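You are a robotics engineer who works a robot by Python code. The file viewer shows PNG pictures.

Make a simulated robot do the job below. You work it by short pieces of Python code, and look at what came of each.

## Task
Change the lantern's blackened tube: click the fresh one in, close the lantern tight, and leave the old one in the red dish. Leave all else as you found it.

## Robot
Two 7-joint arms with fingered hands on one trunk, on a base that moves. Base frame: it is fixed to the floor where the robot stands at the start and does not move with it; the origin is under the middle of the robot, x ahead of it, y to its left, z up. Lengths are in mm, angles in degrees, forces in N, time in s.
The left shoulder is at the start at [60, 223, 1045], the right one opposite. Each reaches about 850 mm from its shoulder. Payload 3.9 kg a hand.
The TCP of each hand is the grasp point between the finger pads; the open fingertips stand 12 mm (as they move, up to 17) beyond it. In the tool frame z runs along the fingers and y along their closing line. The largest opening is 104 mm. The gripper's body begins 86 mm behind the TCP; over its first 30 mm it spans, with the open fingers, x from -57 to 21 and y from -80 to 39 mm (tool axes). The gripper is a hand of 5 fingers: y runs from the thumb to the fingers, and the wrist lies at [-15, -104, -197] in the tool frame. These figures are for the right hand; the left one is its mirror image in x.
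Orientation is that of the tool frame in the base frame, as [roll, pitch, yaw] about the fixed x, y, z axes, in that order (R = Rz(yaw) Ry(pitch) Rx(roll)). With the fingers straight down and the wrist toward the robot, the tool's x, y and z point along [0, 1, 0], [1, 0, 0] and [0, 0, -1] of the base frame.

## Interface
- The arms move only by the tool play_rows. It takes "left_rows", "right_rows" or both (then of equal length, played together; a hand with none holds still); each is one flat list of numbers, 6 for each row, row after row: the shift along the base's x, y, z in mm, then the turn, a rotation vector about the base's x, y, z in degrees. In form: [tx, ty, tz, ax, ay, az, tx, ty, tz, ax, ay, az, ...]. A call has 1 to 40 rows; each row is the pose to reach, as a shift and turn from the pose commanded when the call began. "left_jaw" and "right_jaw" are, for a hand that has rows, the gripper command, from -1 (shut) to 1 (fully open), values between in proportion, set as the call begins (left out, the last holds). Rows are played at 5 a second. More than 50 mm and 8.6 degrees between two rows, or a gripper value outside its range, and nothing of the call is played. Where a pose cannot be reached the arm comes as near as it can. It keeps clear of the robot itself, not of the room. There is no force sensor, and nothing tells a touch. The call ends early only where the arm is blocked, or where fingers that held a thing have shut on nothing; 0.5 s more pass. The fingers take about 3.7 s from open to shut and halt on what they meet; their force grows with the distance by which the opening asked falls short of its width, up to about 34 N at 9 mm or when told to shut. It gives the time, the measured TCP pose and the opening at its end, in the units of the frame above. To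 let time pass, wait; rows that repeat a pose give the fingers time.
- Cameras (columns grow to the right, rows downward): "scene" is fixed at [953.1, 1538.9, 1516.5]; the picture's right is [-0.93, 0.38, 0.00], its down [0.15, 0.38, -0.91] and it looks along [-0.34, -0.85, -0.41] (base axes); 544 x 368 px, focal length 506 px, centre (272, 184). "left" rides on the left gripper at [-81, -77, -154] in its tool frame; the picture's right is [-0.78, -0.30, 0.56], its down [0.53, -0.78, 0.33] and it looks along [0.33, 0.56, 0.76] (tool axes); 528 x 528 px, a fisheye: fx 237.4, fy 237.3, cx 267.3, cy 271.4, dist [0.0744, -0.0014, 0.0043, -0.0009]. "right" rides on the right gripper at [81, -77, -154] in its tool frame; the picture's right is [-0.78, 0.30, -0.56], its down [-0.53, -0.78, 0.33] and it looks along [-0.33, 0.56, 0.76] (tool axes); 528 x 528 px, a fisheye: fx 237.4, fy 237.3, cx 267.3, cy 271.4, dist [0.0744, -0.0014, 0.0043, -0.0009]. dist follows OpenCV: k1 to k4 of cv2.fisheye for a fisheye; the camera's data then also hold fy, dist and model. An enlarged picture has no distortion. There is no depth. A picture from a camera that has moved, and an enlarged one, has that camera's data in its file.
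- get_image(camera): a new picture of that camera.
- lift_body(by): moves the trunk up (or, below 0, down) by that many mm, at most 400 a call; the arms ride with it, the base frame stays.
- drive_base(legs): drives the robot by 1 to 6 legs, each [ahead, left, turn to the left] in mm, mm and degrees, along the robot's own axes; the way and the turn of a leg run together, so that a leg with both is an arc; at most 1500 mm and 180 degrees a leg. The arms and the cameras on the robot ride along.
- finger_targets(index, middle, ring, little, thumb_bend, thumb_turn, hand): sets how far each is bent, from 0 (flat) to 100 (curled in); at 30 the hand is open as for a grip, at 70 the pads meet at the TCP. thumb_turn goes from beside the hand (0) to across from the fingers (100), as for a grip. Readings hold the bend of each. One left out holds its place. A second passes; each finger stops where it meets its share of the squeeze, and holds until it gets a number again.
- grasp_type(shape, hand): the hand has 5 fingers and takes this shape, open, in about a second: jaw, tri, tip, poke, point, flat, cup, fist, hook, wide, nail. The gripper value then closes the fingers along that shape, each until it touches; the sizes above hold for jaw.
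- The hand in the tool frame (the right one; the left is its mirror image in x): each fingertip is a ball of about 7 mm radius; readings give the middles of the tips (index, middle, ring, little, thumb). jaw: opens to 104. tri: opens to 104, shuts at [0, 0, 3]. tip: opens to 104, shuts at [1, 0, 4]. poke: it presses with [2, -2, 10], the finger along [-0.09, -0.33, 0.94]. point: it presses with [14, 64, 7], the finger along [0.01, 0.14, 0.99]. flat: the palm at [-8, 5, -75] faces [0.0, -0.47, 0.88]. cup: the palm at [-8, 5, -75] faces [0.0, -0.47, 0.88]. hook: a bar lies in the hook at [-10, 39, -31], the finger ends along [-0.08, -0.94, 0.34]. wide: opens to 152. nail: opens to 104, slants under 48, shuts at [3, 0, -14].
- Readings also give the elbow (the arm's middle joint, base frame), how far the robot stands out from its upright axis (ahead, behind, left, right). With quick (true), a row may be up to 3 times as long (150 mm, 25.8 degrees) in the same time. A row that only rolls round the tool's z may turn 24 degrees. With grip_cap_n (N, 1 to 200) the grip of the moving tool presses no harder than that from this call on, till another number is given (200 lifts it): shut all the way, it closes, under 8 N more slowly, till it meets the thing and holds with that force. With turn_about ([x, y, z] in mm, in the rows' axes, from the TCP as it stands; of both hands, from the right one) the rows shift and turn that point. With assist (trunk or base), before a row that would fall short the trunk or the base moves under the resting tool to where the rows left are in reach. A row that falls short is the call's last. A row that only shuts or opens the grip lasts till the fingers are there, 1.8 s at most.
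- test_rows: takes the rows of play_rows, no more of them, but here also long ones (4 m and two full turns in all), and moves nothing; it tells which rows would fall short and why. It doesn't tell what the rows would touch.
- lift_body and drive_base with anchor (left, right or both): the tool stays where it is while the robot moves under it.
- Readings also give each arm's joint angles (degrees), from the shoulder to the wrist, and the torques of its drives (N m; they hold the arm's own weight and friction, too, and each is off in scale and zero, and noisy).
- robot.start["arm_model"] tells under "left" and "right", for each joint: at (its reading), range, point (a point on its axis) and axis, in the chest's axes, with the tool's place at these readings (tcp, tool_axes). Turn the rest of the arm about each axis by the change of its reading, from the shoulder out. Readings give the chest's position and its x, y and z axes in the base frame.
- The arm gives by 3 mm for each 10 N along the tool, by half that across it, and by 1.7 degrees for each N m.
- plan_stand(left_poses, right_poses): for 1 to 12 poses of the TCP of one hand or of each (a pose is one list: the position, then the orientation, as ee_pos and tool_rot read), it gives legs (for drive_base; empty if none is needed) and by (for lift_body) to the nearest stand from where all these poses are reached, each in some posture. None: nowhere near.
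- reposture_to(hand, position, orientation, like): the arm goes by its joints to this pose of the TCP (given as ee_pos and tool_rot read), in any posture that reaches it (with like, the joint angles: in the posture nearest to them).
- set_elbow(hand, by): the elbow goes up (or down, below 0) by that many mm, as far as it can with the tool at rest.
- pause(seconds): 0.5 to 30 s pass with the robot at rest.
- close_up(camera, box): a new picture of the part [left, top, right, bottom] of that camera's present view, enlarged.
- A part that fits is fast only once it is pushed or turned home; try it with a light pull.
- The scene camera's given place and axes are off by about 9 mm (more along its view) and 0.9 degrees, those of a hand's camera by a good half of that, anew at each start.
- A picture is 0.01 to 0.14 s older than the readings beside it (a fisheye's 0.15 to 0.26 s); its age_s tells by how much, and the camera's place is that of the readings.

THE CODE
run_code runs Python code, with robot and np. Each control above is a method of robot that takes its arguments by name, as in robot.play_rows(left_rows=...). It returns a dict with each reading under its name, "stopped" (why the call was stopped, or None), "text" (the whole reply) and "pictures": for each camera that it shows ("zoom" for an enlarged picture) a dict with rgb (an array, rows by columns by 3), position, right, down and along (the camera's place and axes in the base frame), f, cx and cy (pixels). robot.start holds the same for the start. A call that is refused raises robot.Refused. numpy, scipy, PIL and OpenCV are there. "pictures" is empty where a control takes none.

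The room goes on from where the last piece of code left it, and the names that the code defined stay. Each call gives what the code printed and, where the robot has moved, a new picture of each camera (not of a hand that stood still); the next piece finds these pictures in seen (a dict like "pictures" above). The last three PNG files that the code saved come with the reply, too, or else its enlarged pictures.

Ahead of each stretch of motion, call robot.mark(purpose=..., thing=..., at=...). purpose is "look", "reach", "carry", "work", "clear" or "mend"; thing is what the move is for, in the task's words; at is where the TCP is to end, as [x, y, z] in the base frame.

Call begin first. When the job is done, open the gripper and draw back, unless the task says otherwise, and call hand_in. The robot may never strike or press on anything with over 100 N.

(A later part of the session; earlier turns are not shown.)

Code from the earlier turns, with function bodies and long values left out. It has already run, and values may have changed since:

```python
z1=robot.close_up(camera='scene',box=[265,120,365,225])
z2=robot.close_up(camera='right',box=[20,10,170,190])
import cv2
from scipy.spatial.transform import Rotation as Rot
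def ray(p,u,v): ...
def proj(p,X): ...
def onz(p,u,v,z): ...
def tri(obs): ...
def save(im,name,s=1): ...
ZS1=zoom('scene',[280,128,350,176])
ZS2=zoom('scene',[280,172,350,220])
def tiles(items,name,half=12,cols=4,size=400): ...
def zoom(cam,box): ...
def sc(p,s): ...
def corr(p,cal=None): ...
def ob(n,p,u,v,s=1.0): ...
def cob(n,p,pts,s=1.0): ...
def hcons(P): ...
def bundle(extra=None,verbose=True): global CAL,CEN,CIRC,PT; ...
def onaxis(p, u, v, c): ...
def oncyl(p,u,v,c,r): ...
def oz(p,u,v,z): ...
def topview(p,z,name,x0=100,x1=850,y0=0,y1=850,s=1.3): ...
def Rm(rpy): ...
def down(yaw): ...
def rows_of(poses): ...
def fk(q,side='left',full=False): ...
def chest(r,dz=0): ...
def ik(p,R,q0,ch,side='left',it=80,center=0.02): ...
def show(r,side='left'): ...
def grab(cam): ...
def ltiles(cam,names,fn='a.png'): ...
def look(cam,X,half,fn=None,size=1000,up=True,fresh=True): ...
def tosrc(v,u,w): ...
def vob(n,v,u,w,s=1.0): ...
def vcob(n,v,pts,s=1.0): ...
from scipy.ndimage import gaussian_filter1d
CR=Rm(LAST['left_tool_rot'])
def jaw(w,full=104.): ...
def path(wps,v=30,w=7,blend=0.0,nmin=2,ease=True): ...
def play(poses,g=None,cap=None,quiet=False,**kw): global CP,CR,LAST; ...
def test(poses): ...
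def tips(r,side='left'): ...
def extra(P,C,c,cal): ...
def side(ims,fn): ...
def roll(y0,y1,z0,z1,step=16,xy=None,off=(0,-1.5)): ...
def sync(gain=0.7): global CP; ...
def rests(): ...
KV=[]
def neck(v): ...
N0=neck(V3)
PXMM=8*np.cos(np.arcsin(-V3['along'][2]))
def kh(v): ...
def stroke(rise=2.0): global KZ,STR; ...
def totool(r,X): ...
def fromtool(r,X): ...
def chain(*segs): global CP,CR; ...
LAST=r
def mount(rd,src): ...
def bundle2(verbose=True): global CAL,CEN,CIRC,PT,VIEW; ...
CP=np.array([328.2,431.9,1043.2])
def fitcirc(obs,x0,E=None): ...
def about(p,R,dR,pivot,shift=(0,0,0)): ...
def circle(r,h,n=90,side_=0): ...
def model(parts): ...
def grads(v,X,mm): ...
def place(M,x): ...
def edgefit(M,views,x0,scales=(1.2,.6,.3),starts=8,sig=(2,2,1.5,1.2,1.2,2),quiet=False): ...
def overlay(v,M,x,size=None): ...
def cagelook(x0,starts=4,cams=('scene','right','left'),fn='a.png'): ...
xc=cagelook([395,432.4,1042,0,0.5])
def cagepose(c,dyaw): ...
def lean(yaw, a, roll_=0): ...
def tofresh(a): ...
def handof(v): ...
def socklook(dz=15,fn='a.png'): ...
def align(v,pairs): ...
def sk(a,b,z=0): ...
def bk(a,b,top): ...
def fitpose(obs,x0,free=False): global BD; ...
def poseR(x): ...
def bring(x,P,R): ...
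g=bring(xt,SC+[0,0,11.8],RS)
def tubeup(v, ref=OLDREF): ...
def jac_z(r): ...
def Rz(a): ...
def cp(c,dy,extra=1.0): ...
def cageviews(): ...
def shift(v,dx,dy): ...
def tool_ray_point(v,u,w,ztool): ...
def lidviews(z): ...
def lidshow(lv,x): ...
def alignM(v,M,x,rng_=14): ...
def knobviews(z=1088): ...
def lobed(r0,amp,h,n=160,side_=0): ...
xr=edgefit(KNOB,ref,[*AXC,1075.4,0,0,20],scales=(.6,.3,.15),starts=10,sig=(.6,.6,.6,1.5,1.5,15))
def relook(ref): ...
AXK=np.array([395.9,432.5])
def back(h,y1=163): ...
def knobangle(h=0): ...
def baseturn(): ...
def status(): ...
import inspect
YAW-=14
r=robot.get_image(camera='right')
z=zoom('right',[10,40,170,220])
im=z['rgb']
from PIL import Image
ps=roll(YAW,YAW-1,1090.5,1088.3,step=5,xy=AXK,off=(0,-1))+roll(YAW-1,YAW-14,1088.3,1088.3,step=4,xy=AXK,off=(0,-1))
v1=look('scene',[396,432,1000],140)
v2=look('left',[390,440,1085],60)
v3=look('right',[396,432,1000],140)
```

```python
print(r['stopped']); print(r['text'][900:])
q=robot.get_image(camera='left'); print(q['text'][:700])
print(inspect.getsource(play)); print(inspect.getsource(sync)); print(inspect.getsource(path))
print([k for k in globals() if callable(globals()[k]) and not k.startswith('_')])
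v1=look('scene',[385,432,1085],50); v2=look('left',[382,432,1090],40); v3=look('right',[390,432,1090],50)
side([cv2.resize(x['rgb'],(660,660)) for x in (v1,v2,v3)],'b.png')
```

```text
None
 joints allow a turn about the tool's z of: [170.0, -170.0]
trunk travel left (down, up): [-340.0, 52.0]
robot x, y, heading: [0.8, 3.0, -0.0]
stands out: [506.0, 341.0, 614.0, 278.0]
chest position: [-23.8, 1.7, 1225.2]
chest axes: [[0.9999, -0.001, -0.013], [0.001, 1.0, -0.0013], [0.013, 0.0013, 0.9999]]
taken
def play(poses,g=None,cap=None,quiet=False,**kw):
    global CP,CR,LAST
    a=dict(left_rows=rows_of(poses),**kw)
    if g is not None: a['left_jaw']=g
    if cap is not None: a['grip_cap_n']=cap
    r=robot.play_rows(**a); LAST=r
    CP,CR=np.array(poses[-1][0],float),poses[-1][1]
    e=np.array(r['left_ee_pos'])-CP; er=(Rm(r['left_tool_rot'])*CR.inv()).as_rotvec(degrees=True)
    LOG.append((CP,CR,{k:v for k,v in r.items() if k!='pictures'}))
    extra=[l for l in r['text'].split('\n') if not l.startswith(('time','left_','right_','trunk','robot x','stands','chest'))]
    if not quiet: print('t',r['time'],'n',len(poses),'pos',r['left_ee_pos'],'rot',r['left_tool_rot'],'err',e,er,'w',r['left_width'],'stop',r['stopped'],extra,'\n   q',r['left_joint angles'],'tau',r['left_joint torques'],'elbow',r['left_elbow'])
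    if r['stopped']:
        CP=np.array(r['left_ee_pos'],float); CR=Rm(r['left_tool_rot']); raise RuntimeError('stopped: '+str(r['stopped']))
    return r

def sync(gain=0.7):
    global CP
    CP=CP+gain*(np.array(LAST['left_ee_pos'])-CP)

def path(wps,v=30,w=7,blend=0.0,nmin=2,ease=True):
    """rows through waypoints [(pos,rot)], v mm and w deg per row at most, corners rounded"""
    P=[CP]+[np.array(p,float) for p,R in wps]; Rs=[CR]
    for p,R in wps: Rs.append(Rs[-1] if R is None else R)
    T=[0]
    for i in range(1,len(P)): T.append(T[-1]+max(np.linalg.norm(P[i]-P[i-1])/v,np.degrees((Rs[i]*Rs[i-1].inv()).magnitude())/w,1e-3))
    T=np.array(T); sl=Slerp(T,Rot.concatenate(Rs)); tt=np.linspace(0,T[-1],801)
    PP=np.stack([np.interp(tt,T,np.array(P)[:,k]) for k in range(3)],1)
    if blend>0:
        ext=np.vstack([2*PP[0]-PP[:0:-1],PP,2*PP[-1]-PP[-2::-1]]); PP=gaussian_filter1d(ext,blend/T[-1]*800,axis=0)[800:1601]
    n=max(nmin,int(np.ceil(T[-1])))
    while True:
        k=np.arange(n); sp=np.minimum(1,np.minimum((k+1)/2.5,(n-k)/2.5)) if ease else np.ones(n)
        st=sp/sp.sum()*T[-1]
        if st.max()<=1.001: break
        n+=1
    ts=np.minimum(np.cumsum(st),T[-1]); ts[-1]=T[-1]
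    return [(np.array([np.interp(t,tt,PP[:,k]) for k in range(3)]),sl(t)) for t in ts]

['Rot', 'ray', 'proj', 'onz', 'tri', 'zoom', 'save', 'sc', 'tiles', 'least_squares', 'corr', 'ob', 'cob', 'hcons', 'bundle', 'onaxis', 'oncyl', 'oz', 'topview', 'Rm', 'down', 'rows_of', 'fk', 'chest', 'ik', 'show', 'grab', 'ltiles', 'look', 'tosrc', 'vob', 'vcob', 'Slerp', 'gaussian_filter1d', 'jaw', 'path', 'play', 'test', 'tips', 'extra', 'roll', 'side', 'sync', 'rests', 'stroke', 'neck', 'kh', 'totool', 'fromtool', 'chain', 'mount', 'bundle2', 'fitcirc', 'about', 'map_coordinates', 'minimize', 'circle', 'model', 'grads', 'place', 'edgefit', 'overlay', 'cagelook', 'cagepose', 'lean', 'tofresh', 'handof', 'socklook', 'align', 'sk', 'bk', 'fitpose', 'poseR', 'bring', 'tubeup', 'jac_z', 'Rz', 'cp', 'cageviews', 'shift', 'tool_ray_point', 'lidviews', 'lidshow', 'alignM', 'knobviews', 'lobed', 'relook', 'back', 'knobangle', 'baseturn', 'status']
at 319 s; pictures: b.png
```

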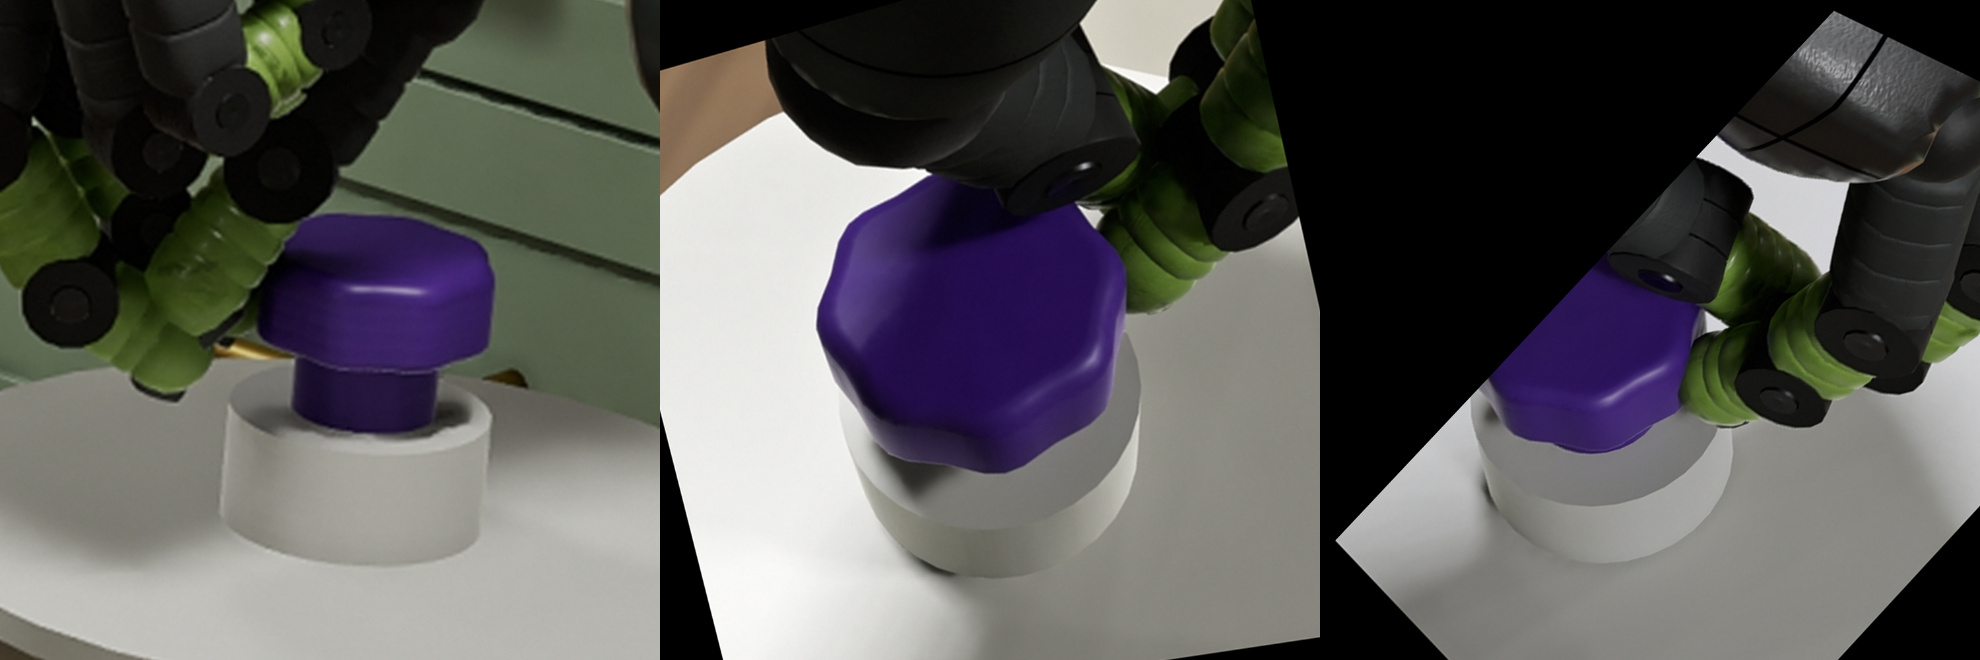

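```python
s=1000/660
def _r(v,u,w):
    d=v['along']+(u-v['cx'])/v['f']*v['right']+(w-v['cy'])/v['f']*v['down']; return np.array(v['position']),d/np.linalg.norm(d)
rs=[_r(v1,378*s,252*s),_r(v2,(972-660)*s,296*s)]
A=sum(np.eye(3)-np.outer(d,d) for o,d in rs); b=sum((np.eye(3)-np.outer(d,d))@o for o,d in rs); KT=np.linalg.solve(A,b); print('knob top',KT)
p=robot.get_image(camera='left')['pictures']['left']
Rc=np.array([p['right'],p['down'],p['along']]).T; Mc=np.array([[-0.78,-0.30,0.56],[0.53,-0.78,0.33],[0.33,0.56,0.76]]).T
Rt=Rot.from_matrix(Rc@np.linalg.inv(Mc)); print(Rt.as_euler('xyz',degrees=True), np.array(p['position'])-Rt.apply([-81,-77,-154]))
print([ (np.array(r['left_ee_pos'])+Rm(r['left_tool_rot']).apply(t)).round(1) for t in r['left_fingertips']])
```

```text
knob top [ 379.4  434.2 1097.6]
[179.6  -0.3  71.6] [ 402.1  429.5 1091.4]
[array([ 402.8,  419. , 1090.2]), array([ 415.3,  435. , 1088.4]), array([ 405.8,  452.9, 1156.3]), array([ 408.1,  464.8, 1160.8]), array([ 409.7,  436.2, 1097.1])]
at 319 s; pictures: none, as the robot has not moved
```

```python
robot.mark(purpose='mend',thing="the lantern",at=[427,426,1087])
P0=CP.copy()
ps=path([(P0+[17,-1.7,-4],None),(P0+[25,-2.5,-4],None)],v=2.6)
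r=play(ps)
v1=look('scene',[396,432,1000],140); v2=look('left',[396,432,1085],60); v3=look('right',[396,432,1000],140)
side([cv2.resize(x['rgb'],(660,660)) for x in (v1,v2,v3)],'b.png')
```

```text
t 320.4 n 12 pos [403.0, 428.1, 1093.3] rot [179.4, -0.1, 71.4] err [-18.9  -1.6   9. ] [-0.1 -0.6 -0.6] w 0.0 stop stopped in row 1 (left hand): the held thing left the tool; the commanded pose is now the measured one ["left joints allow a turn about the tool's z of: [170.0, -170.0]", 'stopped in row 1 (left hand): the held thing left the tool; the commanded pose is now the measured one'] 
   q [90.0, 92.5, -77.2, 111.2, 93.9, -63.7, 0.4] tau [5.78, 3.51, 9.28, 0.16, -0.16, -0.5, 0.08] elbow [17.6, 550.1, 1229.2]
Traceback (most recent call last):
  File "code99", line 4, in <module>
    r=play(ps)
  File "code16", line 37, in play
    CP=np.array(r['left_ee_pos'],float); CR=Rm(r['left_tool_rot']); raise RuntimeError('stopped: '+str(r['stopped']))
                                                                    ^^^^^^^^^^^^^^^^^^^^^^^^^^^^^^^^^^^^^^^^^^^^^^^^^
RuntimeError: stopped: stopped in row 1 (left hand): the held thing left the tool; the commanded pose is now the measured one
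at 320 s; pictures: scene, left
```

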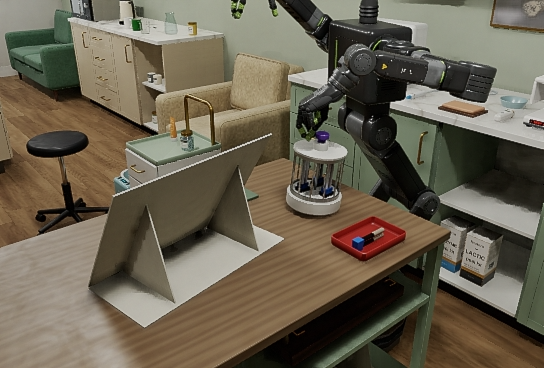

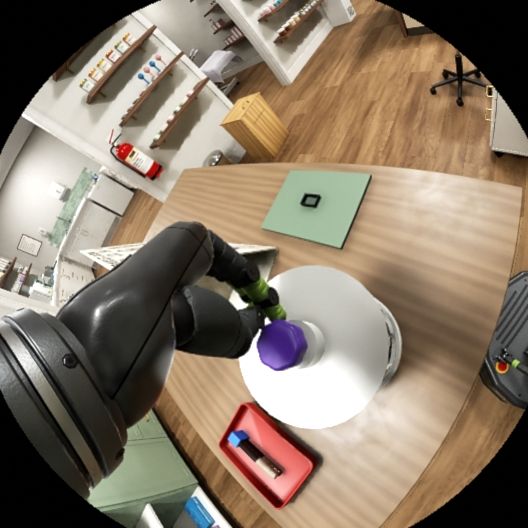

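```python
r=LAST; print(r['left_bend'], r['left_fingertips'])
print([ (np.array(r['left_ee_pos'])+Rm(r['left_tool_rot']).apply(t)).round(1) for t in r['left_fingertips']])
v1=look('scene',[385,432,1085],50); v2=look('left',[382,432,1090],40); v3=look('right',[390,432,1090],50)
side([cv2.resize(x['rgb'],(660,660)) for x in (v1,v2,v3)],'b.png')
w1=look('scene',[396,432,1000],140,'a.png')
```

```text
[74.0, 66.0, 100.0, 100.0, 74.0, 100.0] [[-6.0, -4.4, 0.4], [7.0, 9.7, 6.7], [25.7, -4.0, -66.1], [37.8, -5.5, -70.5], [6.1, 7.1, -3.8]]
[array([ 396.9,  423.8, 1092.8]), array([ 414.5,  431.6, 1086.7]), array([ 406.7,  453.8, 1159.4]), array([ 409.1,  465.8, 1163.8]), array([ 411.6,  431.6, 1097.2])]
at 321 s; pictures: b.png, a.png
```

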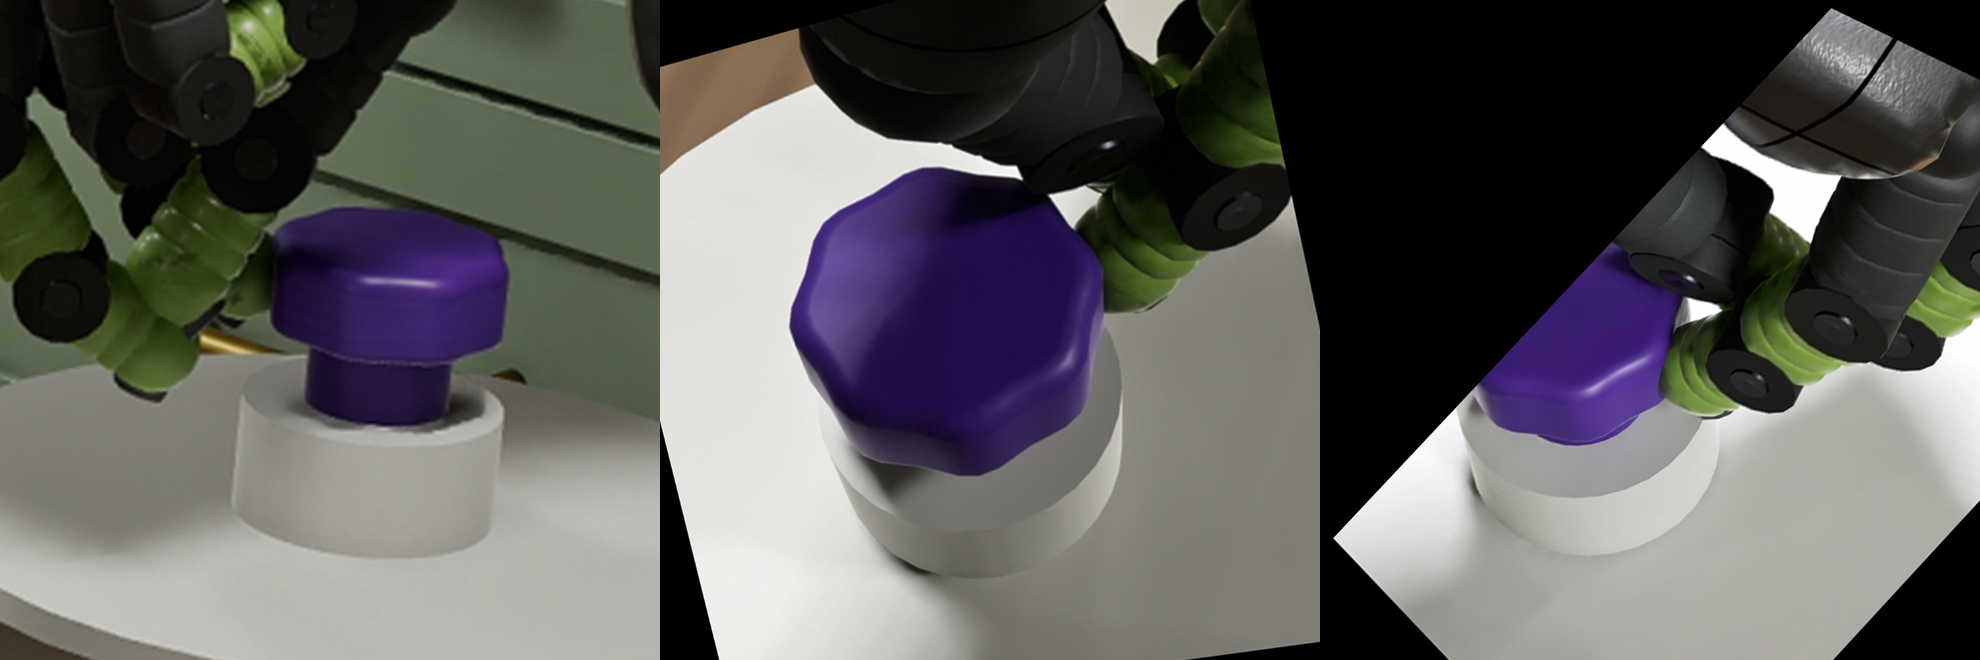

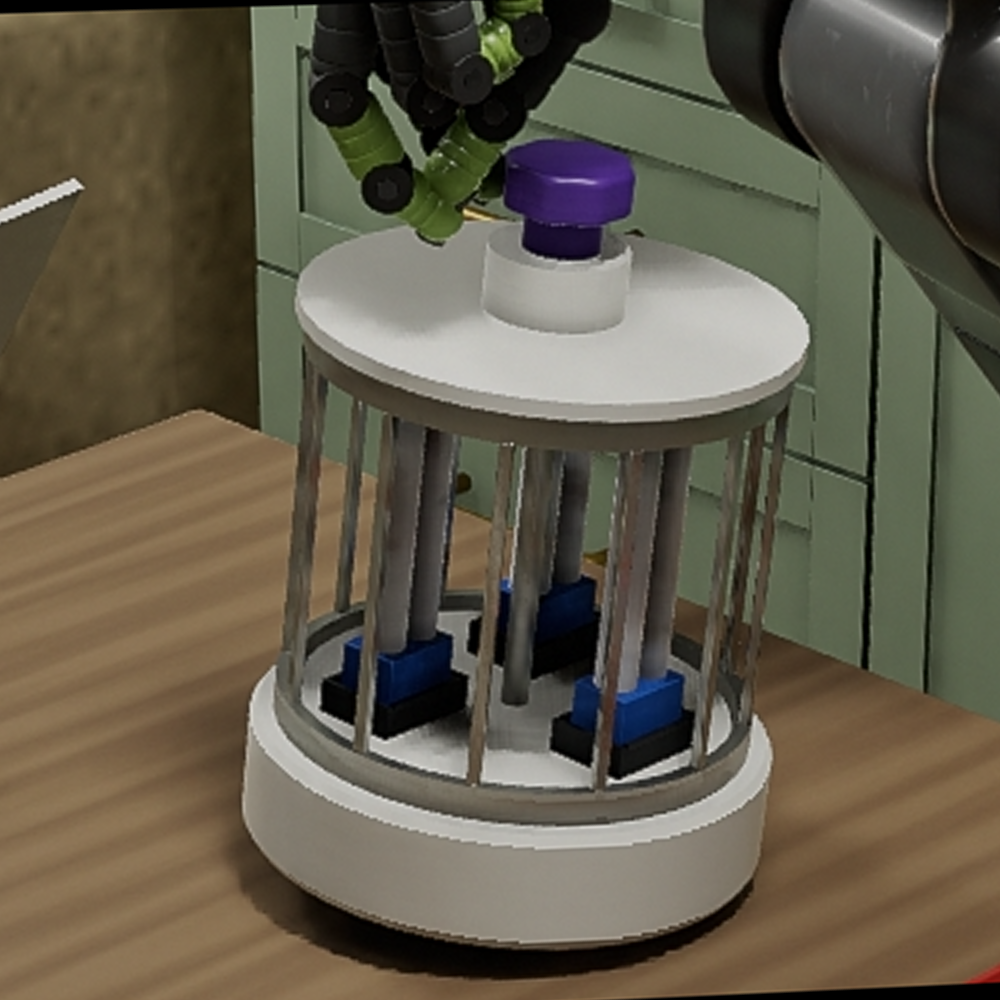

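```python
P0=CP.copy()
robot.mark(purpose='mend',thing="the lantern",at=[float(x) for x in P0+[27,-4,-5]])
ps=path([(P0+[19,-2.5,-5],None),(P0+[27,-4,-5],None)],v=2.8)
r=play(ps)
v1=look('scene',[396,432,1000],140); v2=look('left',[396,432,1085],60); v3=look('right',[396,432,1000],140)
side([cv2.resize(x['rgb'],(660,660)) for x in (v1,v2,v3)],'b.png')
```

```text
t 323.5 n 12 pos [427.7, 425.2, 1087.9] rot [179.6, -0.2, 71.7] err [-2.3  1.1 -0.4] [0.2 0.2 0.3] w 0.0 stop None ["left joints allow a turn about the tool's z of: [160.0, -170.0]"] 
   q [89.0, 88.1, -77.2, 107.2, 92.2, -63.3, 1.1] tau [8.75, -0.11, 10.96, -0.08, 0.02, 0.98, 0.14] elbow [42.8, 548.6, 1230.8]
at 324 s; pictures: scene, left, b.png
```

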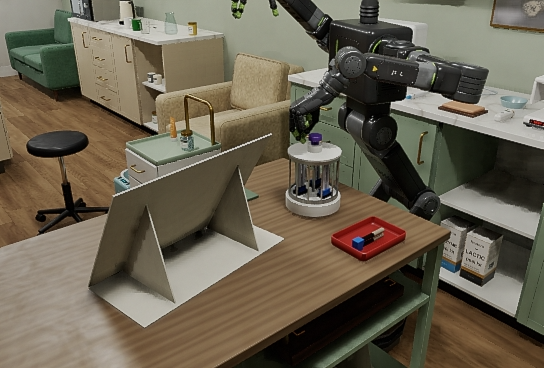

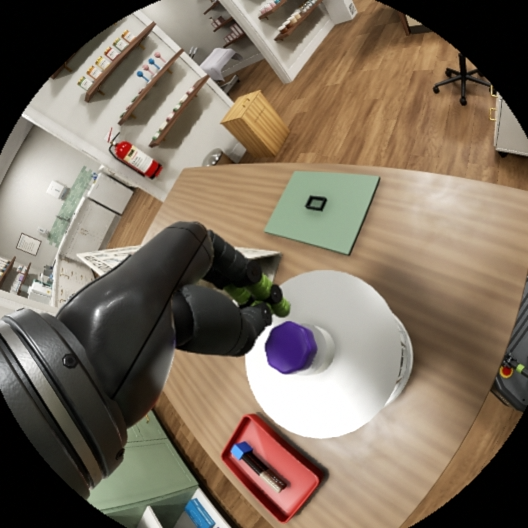

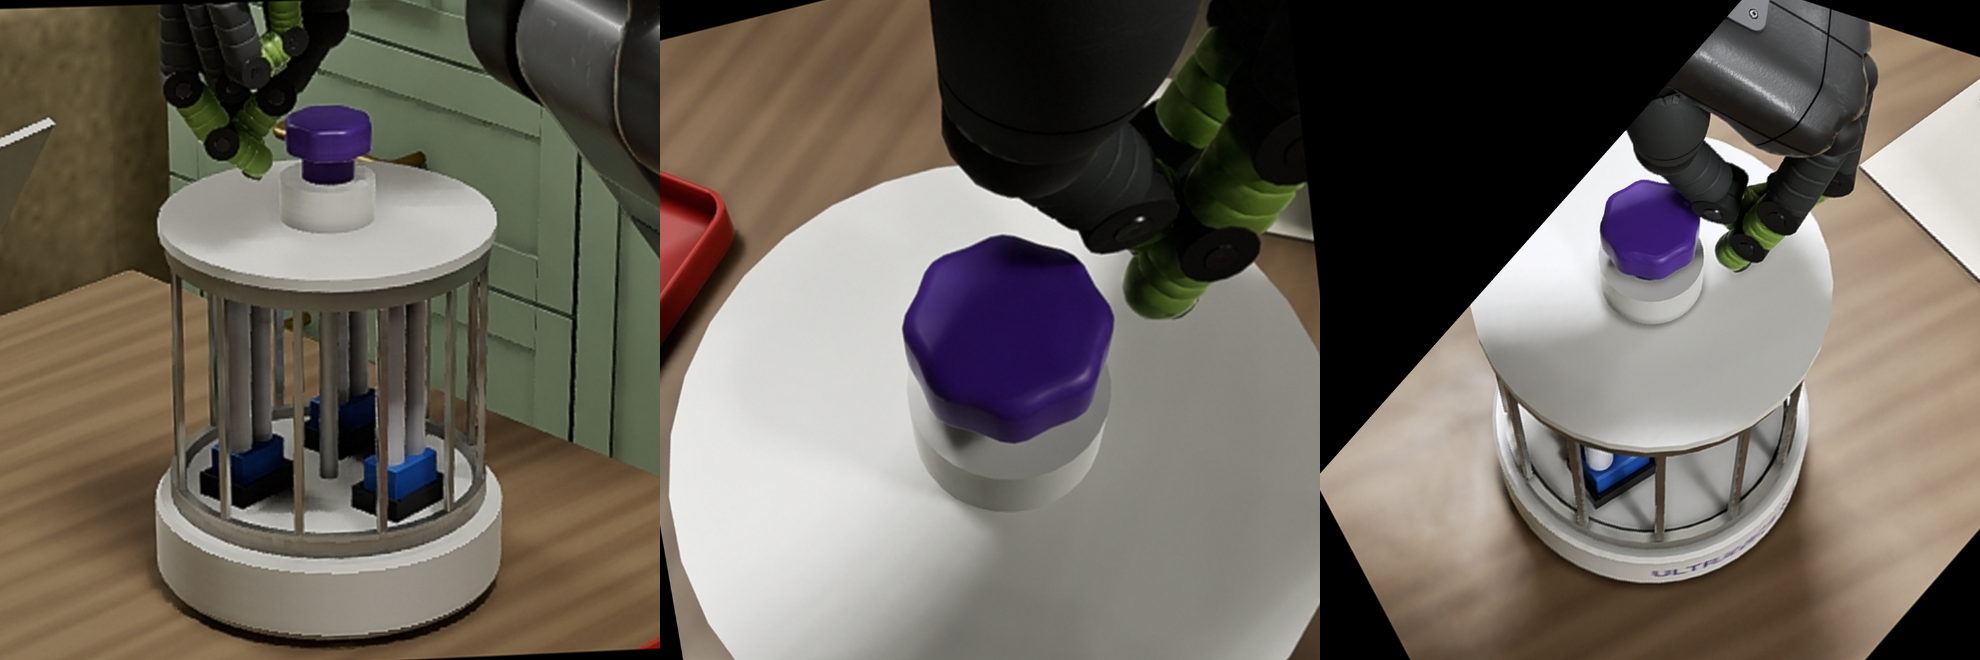

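```python
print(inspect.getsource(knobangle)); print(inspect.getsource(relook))
for i in range(3): a=status()
z1=zoom('scene',[280,128,350,176]); z2=zoom('scene',[280,172,350,220])
g=lambda z: z['rgb'] if isinstance(z,dict) else z
save(np.vstack([np.hstack([g(ZS1),g(z1)]),np.hstack([g(ZS2),g(z2)])]),'a.png',1.7)
```

```text
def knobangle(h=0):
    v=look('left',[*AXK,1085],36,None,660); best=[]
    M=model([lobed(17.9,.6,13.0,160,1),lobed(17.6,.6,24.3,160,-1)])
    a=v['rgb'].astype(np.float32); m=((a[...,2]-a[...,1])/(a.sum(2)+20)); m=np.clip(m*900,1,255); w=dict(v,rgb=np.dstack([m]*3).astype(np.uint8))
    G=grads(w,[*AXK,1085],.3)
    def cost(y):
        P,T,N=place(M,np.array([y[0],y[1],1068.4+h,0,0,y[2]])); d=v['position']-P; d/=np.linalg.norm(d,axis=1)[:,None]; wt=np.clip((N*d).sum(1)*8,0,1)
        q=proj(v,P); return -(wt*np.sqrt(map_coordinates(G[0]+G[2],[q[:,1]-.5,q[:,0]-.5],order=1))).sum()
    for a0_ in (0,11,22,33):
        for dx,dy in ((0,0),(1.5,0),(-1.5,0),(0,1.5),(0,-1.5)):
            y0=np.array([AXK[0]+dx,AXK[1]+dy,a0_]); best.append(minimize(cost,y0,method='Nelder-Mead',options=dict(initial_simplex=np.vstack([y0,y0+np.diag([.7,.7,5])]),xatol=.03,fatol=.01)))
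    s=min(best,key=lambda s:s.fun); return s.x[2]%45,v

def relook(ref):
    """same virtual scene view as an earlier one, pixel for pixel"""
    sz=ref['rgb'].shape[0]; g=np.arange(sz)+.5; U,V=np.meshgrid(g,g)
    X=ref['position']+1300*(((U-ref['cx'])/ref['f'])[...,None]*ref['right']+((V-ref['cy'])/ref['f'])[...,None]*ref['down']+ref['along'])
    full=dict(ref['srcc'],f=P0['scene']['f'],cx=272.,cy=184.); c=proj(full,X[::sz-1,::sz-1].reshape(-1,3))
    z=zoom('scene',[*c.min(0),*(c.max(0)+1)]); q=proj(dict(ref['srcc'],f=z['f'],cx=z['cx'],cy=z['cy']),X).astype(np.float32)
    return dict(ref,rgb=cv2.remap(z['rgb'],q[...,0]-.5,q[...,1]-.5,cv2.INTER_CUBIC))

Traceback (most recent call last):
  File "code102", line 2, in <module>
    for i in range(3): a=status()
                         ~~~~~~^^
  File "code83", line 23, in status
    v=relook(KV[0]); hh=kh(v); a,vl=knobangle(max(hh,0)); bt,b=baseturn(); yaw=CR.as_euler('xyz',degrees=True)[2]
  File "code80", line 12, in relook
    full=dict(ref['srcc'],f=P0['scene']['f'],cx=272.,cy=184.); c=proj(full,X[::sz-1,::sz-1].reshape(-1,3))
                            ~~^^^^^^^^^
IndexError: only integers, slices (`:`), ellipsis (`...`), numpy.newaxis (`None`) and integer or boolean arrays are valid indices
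at 324 s; pictures: none, as the robot has not moved
```

```python
P0=robot.start['pictures']
for i in range(3): a=status()
z1=zoom('scene',[280,128,350,176]); z2=zoom('scene',[280,172,350,220])
g_=lambda z: z['rgb'] if isinstance(z,dict) else z
save(np.vstack([np.hstack([g_(ZS1),g_(z1)]),np.hstack([g_(ZS2),g_(z2)])]),'a.png',2)
```

```text
yaw 71.4 knob up 1.57 knob angle 44.2 in hand 17.8 base px [(-32, 5), (-33, 12)] tau [8.75, -0.11, 10.96, -0.08, 0.02, 0.98, 0.14] tips [[-10.7, 2.9, 3.3], [10.1, 2.4, 3.9], [-0.8, 4.8, -3.0]]
yaw 71.4 knob up 1.57 knob angle 44.2 in hand 17.8 base px [(-32, 5), (-33, 12)] tau [8.75, -0.11, 10.96, -0.08, 0.02, 0.98, 0.14] tips [[-10.7, 2.9, 3.3], [10.1, 2.4, 3.9], [-0.8, 4.8, -3.0]]
yaw 71.4 knob up 1.57 knob angle 44.2 in hand 17.8 base px [(-32, 5), (-33, 12)] tau [8.75, -0.11, 10.96, -0.08, 0.02, 0.98, 0.14] tips [[-10.7, 2.9, 3.3], [10.1, 2.4, 3.9], [-0.8, 4.8, -3.0]]
at 324 s; pictures: b.png
```

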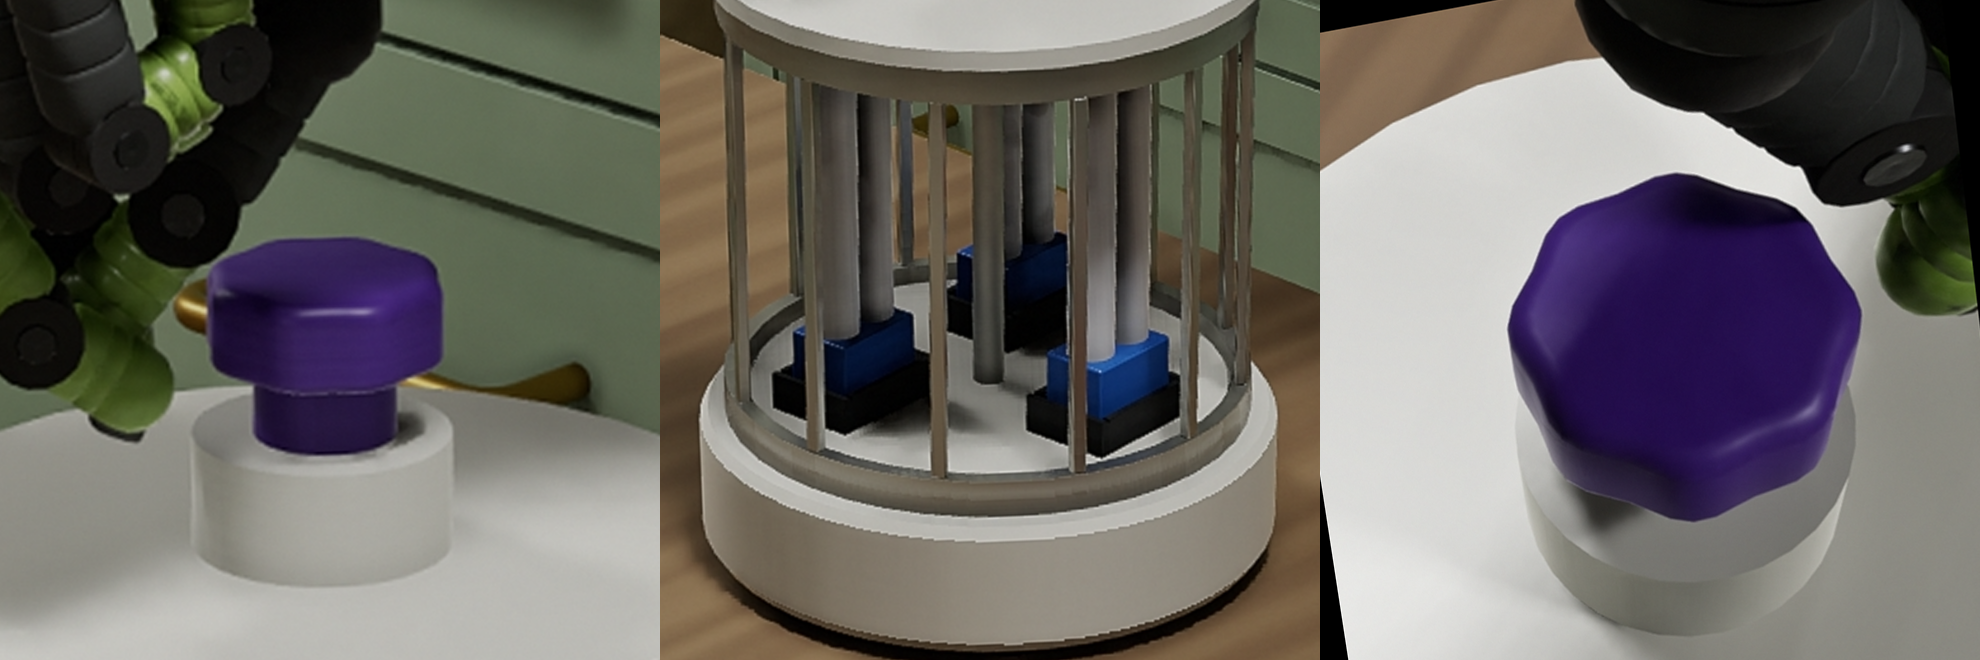

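```python
vs=[relook(KV[0])['rgb'].astype(np.float32) for i in range(4)]; cur=np.mean(vs,0); ref=KV[0]['rgb'].astype(np.float32)
print(cur.shape,PXMM,N0)
def purple(a): 
    m=(a[...,2]-a[...,1]); return m
def prof(a):
    m=purple(a); ys,xs=np.where(cv2.GaussianBlur(m,(0,0),2)>12); 
    ybot=ys.max(); row=np.where(m[ybot-35]>10)[0]; xc=int((row.min()+row.max())/2)
    return xc,a[:,xc-25:xc+25].mean(1)
import matplotlib
xr,pr=prof(ref); xc,pc=prof(cur); print(xr,xc)
def edges(p):
    gmag=np.linalg.norm(gaussian_filter1d(p,1.5,axis=0,order=1),axis=1); out=[]
    for i in range(250,len(gmag)-2):
        if gmag[i]>gmag[i-1] and gmag[i]>=gmag[i+1] and gmag[i]>2.0:
            out.append((round(i+0.5*(gmag[i-1]-gmag[i+1])/(gmag[i-1]-2*gmag[i]+gmag[i+1]),2),round(float(gmag[i]),1)))
    return out
print([(float(a),b) for a,b in edges(pr)]); print([(float(a),b) for a,b in edges(pc)])
Image.fromarray(np.hstack([ref,cur]).clip(0,255).astype(np.uint8)).save('c.png')
Image.fromarray(np.vstack([np.hstack([g_(ZS1),g_(z1)]),np.hstack([g_(ZS2),g_(z2)])])).resize((1632,1104),Image.LANCZOS).save('d.png')
```

```text
(800, 800, 3) 7.54103497396245 561.9371428571428
Traceback (most recent call last):
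  File "code104", line 9, in <module>
    import matplotlib
ModuleNotFoundError: No module named 'matplotlib'
at 324 s; pictures: 795_zoom.png, 796_zoom.png, 797_zoom.png
```

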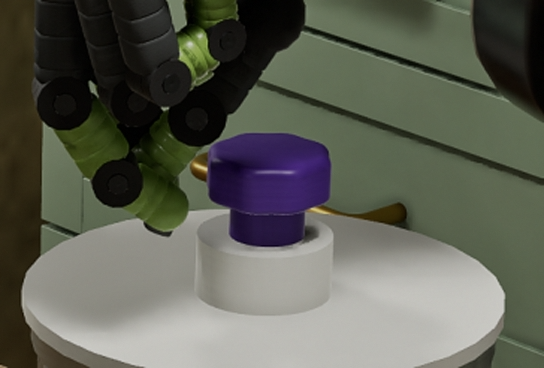

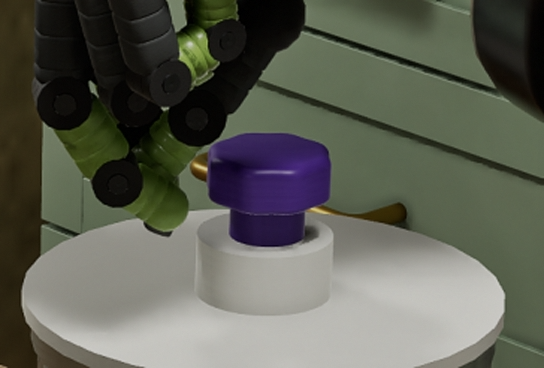

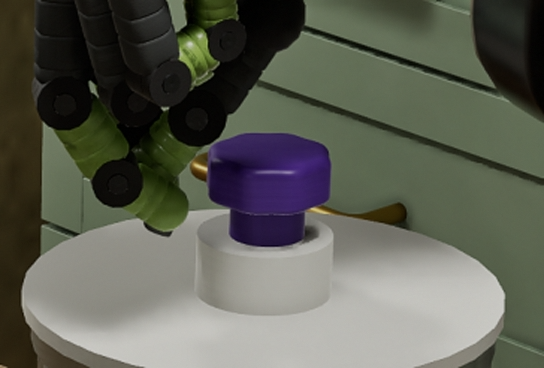

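```python
xr,pr=prof(ref); xc,pc=prof(cur); print(xr,xc)
def edges(p):
    gmag=np.linalg.norm(gaussian_filter1d(p,1.5,axis=0,order=1),axis=1); out=[]
    for i in range(250,len(gmag)-2):
        if gmag[i]>gmag[i-1] and gmag[i]>=gmag[i+1] and gmag[i]>2.0:
            out.append((round(float(i+0.5*(gmag[i-1]-gmag[i+1])/(gmag[i-1]-2*gmag[i]+gmag[i+1])),2),round(float(gmag[i]),1)))
    return out
print(edges(pr)); print(edges(pc))
Image.fromarray(np.hstack([ref,cur]).clip(0,255).astype(np.uint8)).save('c.png')
Image.fromarray(np.vstack([np.hstack([g_(ZS1),g_(z1)]),np.hstack([g_(ZS2),g_(z2)])])).resize((1632,1104),Image.LANCZOS).save('d.png')
```

```text
402 393
[(253.79, 6.9), (292.75, 2.2), (325.69, 3.8), (359.98, 2.0), (364.61, 11.7), (421.6, 8.2), (446.34, 2.2), (461.07, 2.8), (481.07, 7.1), (554.32, 5.4), (565.6, 3.6), (574.1, 4.0), (587.27, 16.5), (709.15, 2.3), (715.57, 2.2), (724.33, 6.6), (737.37, 5.3), (745.22, 5.9)]
[(288.26, 19.6), (374.25, 19.2), (381.99, 18.2), (468.01, 2.3), (473.6, 3.9), (478.74, 12.3), (545.73, 5.4), (551.29, 43.9), (562.31, 7.4), (576.78, 3.7), (711.42, 10.8)]
at 324 s; pictures: c.png, d.png
```

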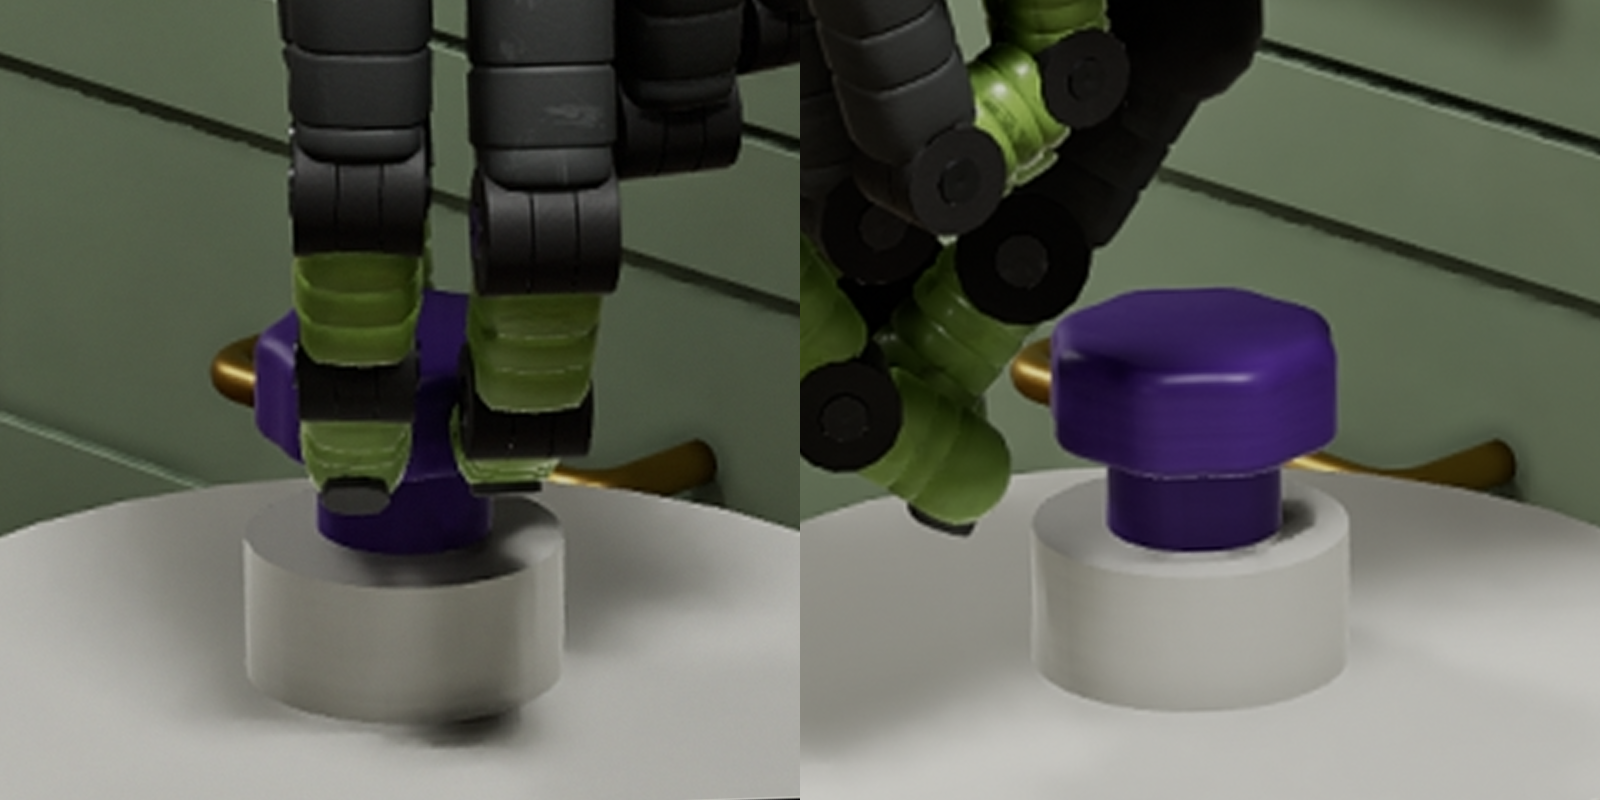

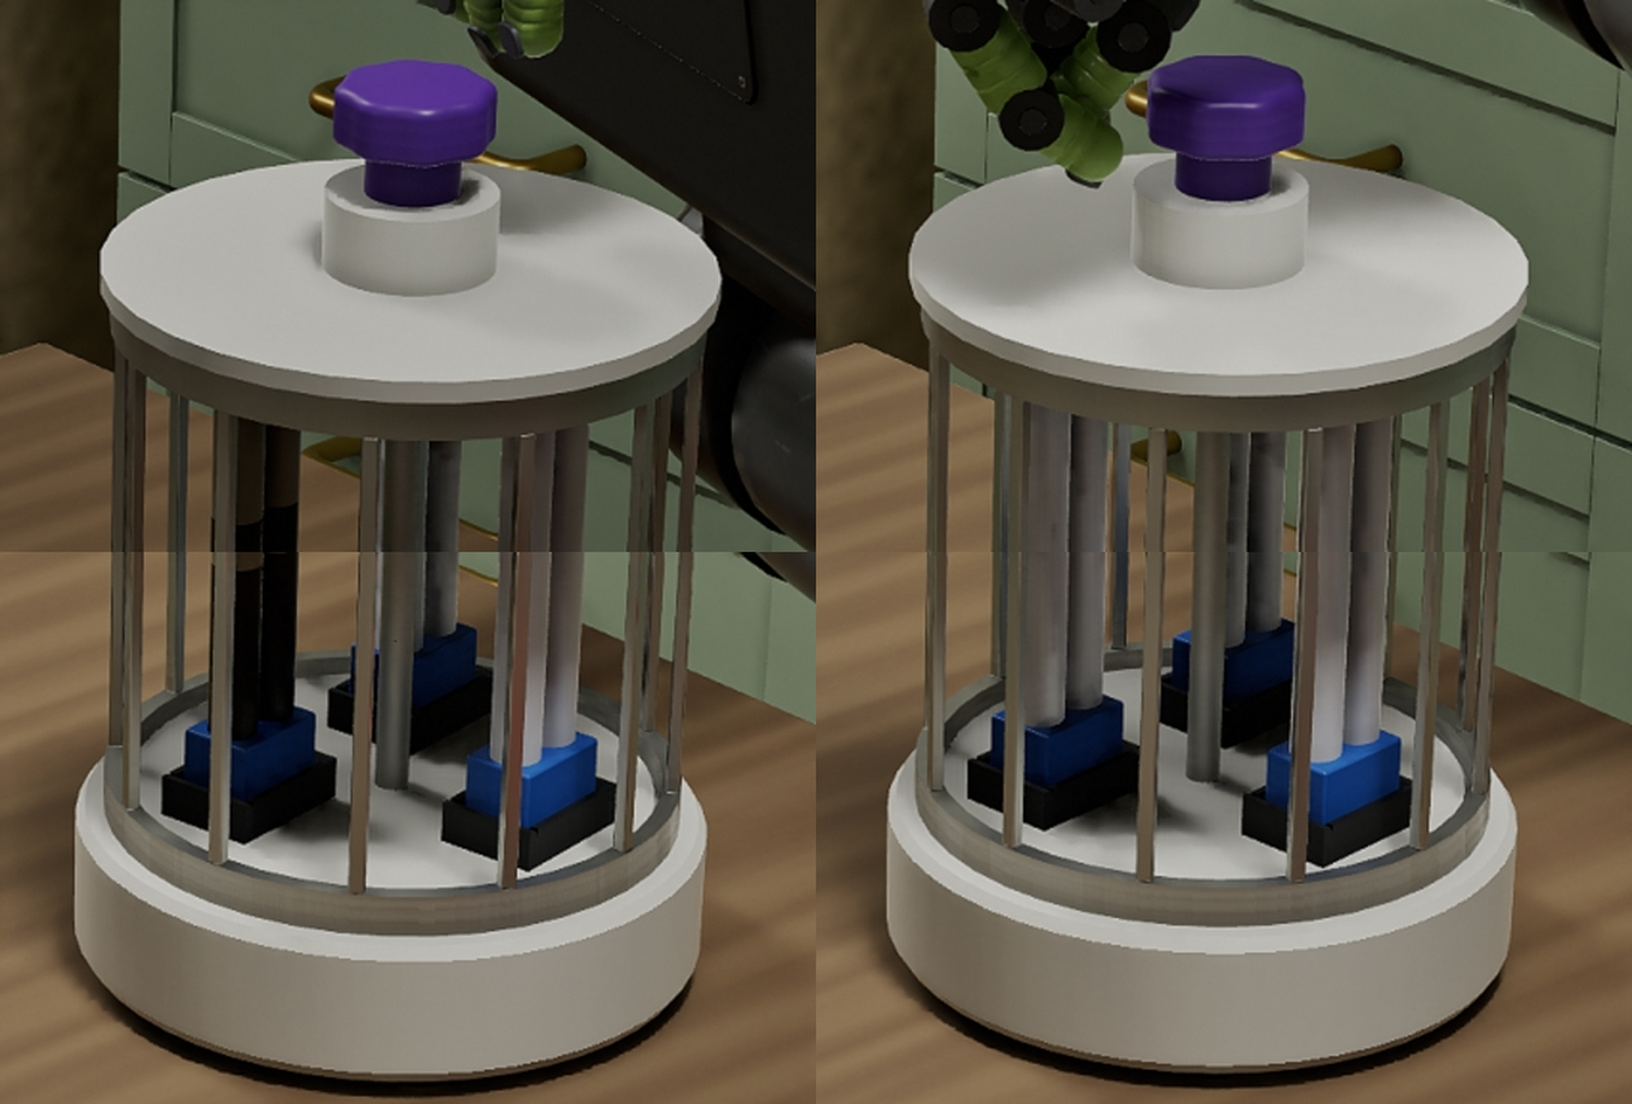

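```python
def avgz(box,n=4): return np.mean([zoom('scene',box)['rgb'].astype(np.float32) for i in range(n)],0)
c1=avgz([280,128,350,176]); c2=avgz([280,172,350,220]); o1=g_(ZS1).astype(np.float32); o2=g_(ZS2).astype(np.float32)
def arc(a,xc,hw,yc,hh,sign):
    L=((a/255.)**2.2).mean(2)**(1/2.2); pts=[]
    for x in range(int(xc-hw),int(xc+hw)+1):
        gcol=sign*gaussian_filter1d(L[:,x],1.0,order=1); y0=int(yc-hh); seg=gcol[y0:int(yc+hh)+1]; i=int(seg.argmax())+y0
        pts.append((x,i+0.5*(gcol[i-1]-gcol[i+1])/(gcol[i-1]-2*gcol[i]+gcol[i+1])))
    pts=np.array(pts); k=np.ones(len(pts),bool)
    for it in range(4):
        p=np.polyfit(pts[k,0]-xc,pts[k,1],2); e=pts[:,1]-np.polyval(p,pts[:,0]-xc); k=np.abs(e)<max(0.5,2*np.std(e[k]))
    return round(float(p[2]),2),round(float(np.std(e[k])),2)
for nm,(A_,B_,xo,xn,hw,yo,yn,hh,sg) in dict(neck=(o1,c1,275,271.5,18,136,132,6,1),bossfoot=(o1,c1,273,268,30,194,189,7,1),lidfront=(o1,c1,272,267.5,70,252,246,8,-1),basering=(o2,c2,260,257,70,253,247,8,1),basefoot=(o2,c2,256,253,70,350,344,9,-1)).items():
    a0_=arc(A_,xo,hw,yo,hh,sg); a1_=arc(B_,xn,hw,yn,hh,sg); print(nm,a0_,a1_,'shift px',round(a1_[0]-a0_[0],2))
print('px/mm',z1['f']/1317)
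Image.fromarray(np.vstack([np.hstack([o1,c1]),np.hstack([o2,c2])]).astype(np.uint8)).save('d.png')
```

```text
neck (139.62, 0.63) (134.0, 0.11) shift px -5.62
bossfoot (197.2, 0.14) (192.63, 0.09) shift px -4.57
lidfront (254.0, 0.18) (249.22, 0.16) shift px -4.78
basering (255.58, 0.16) (249.31, 0.17) shift px -6.27
basefoot (347.3, 0.24) (341.92, 0.27) shift px -5.38
px/mm 2.94290053151101
at 324 s; pictures: d.png
```

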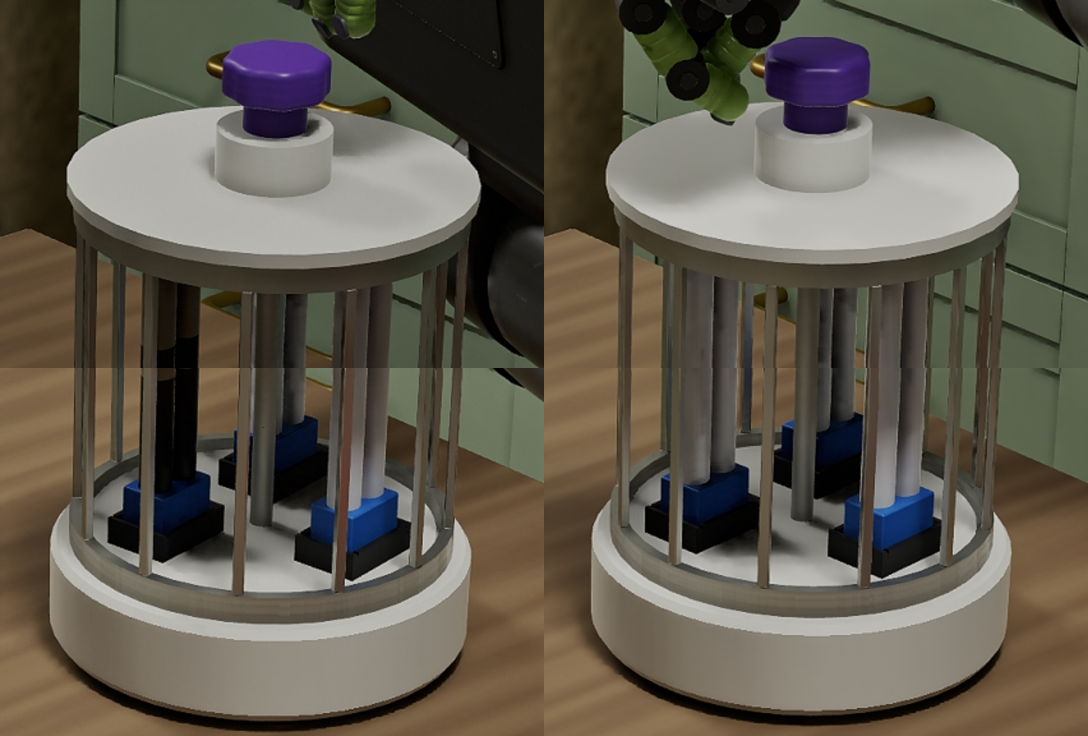

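```python
def up(a,x0,y0,w,h,s=8): return cv2.resize(a[y0:y0+h,x0:x0+w].clip(0,255).astype(np.uint8),None,fx=s,fy=s,interpolation=cv2.INTER_CUBIC)
Image.fromarray(np.hstack([up(o1,212,32,126,130,7),up(c1,209,28,126,130,7)])).save('c.png')
for a,xc_ in ((o1,275),(c1,271.5)):
    m=a[...,2]-a[...,1]
    col=a[126:146,int(xc_-8):int(xc_+9)].mean(1); print(np.round(col[:,1]).astype(int)); print(np.round(col[:,2]-col[:,1]).astype(int))
    mm=cv2.resize(m[25:150,205:345],None,fx=8,fy=8,interpolation=cv2.INTER_CUBIC)>4
    cs,_=cv2.findContours(mm.astype(np.uint8),cv2.RETR_EXTERNAL,cv2.CHAIN_APPROX_NONE); c=max(cs,key=cv2.contourArea); M_=cv2.moments(c)
    print('area',M_['m00']/64,'centroid',205+M_['m10']/M_['m00']/8,25+M_['m01']/M_['m00']/8)
```

```text
[ 15  14  14  14  14  13  12  12  11  11   4  15  66  87 104 132 163 166
 166 166]
[31 30 30 30 30 29 29 29 28 27 25 18  7 -1 -5 -5 -5 -5 -5 -5]
area 8490.6953125 centroid 276.31214818641854 84.97887933850382
[ 18  18  17  16  16  15  11  25 104 147 148 149 159 167 170 171 172 170
 168 167]
[36 35 35 34 33 32 28 19  7 -1 -4 -5 -5 -5 -5 -5 -5 -6 -7 -7]
area 8265.3515625 centroid 272.9550919296322 81.61201808030826
at 324 s; pictures: c.png
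```

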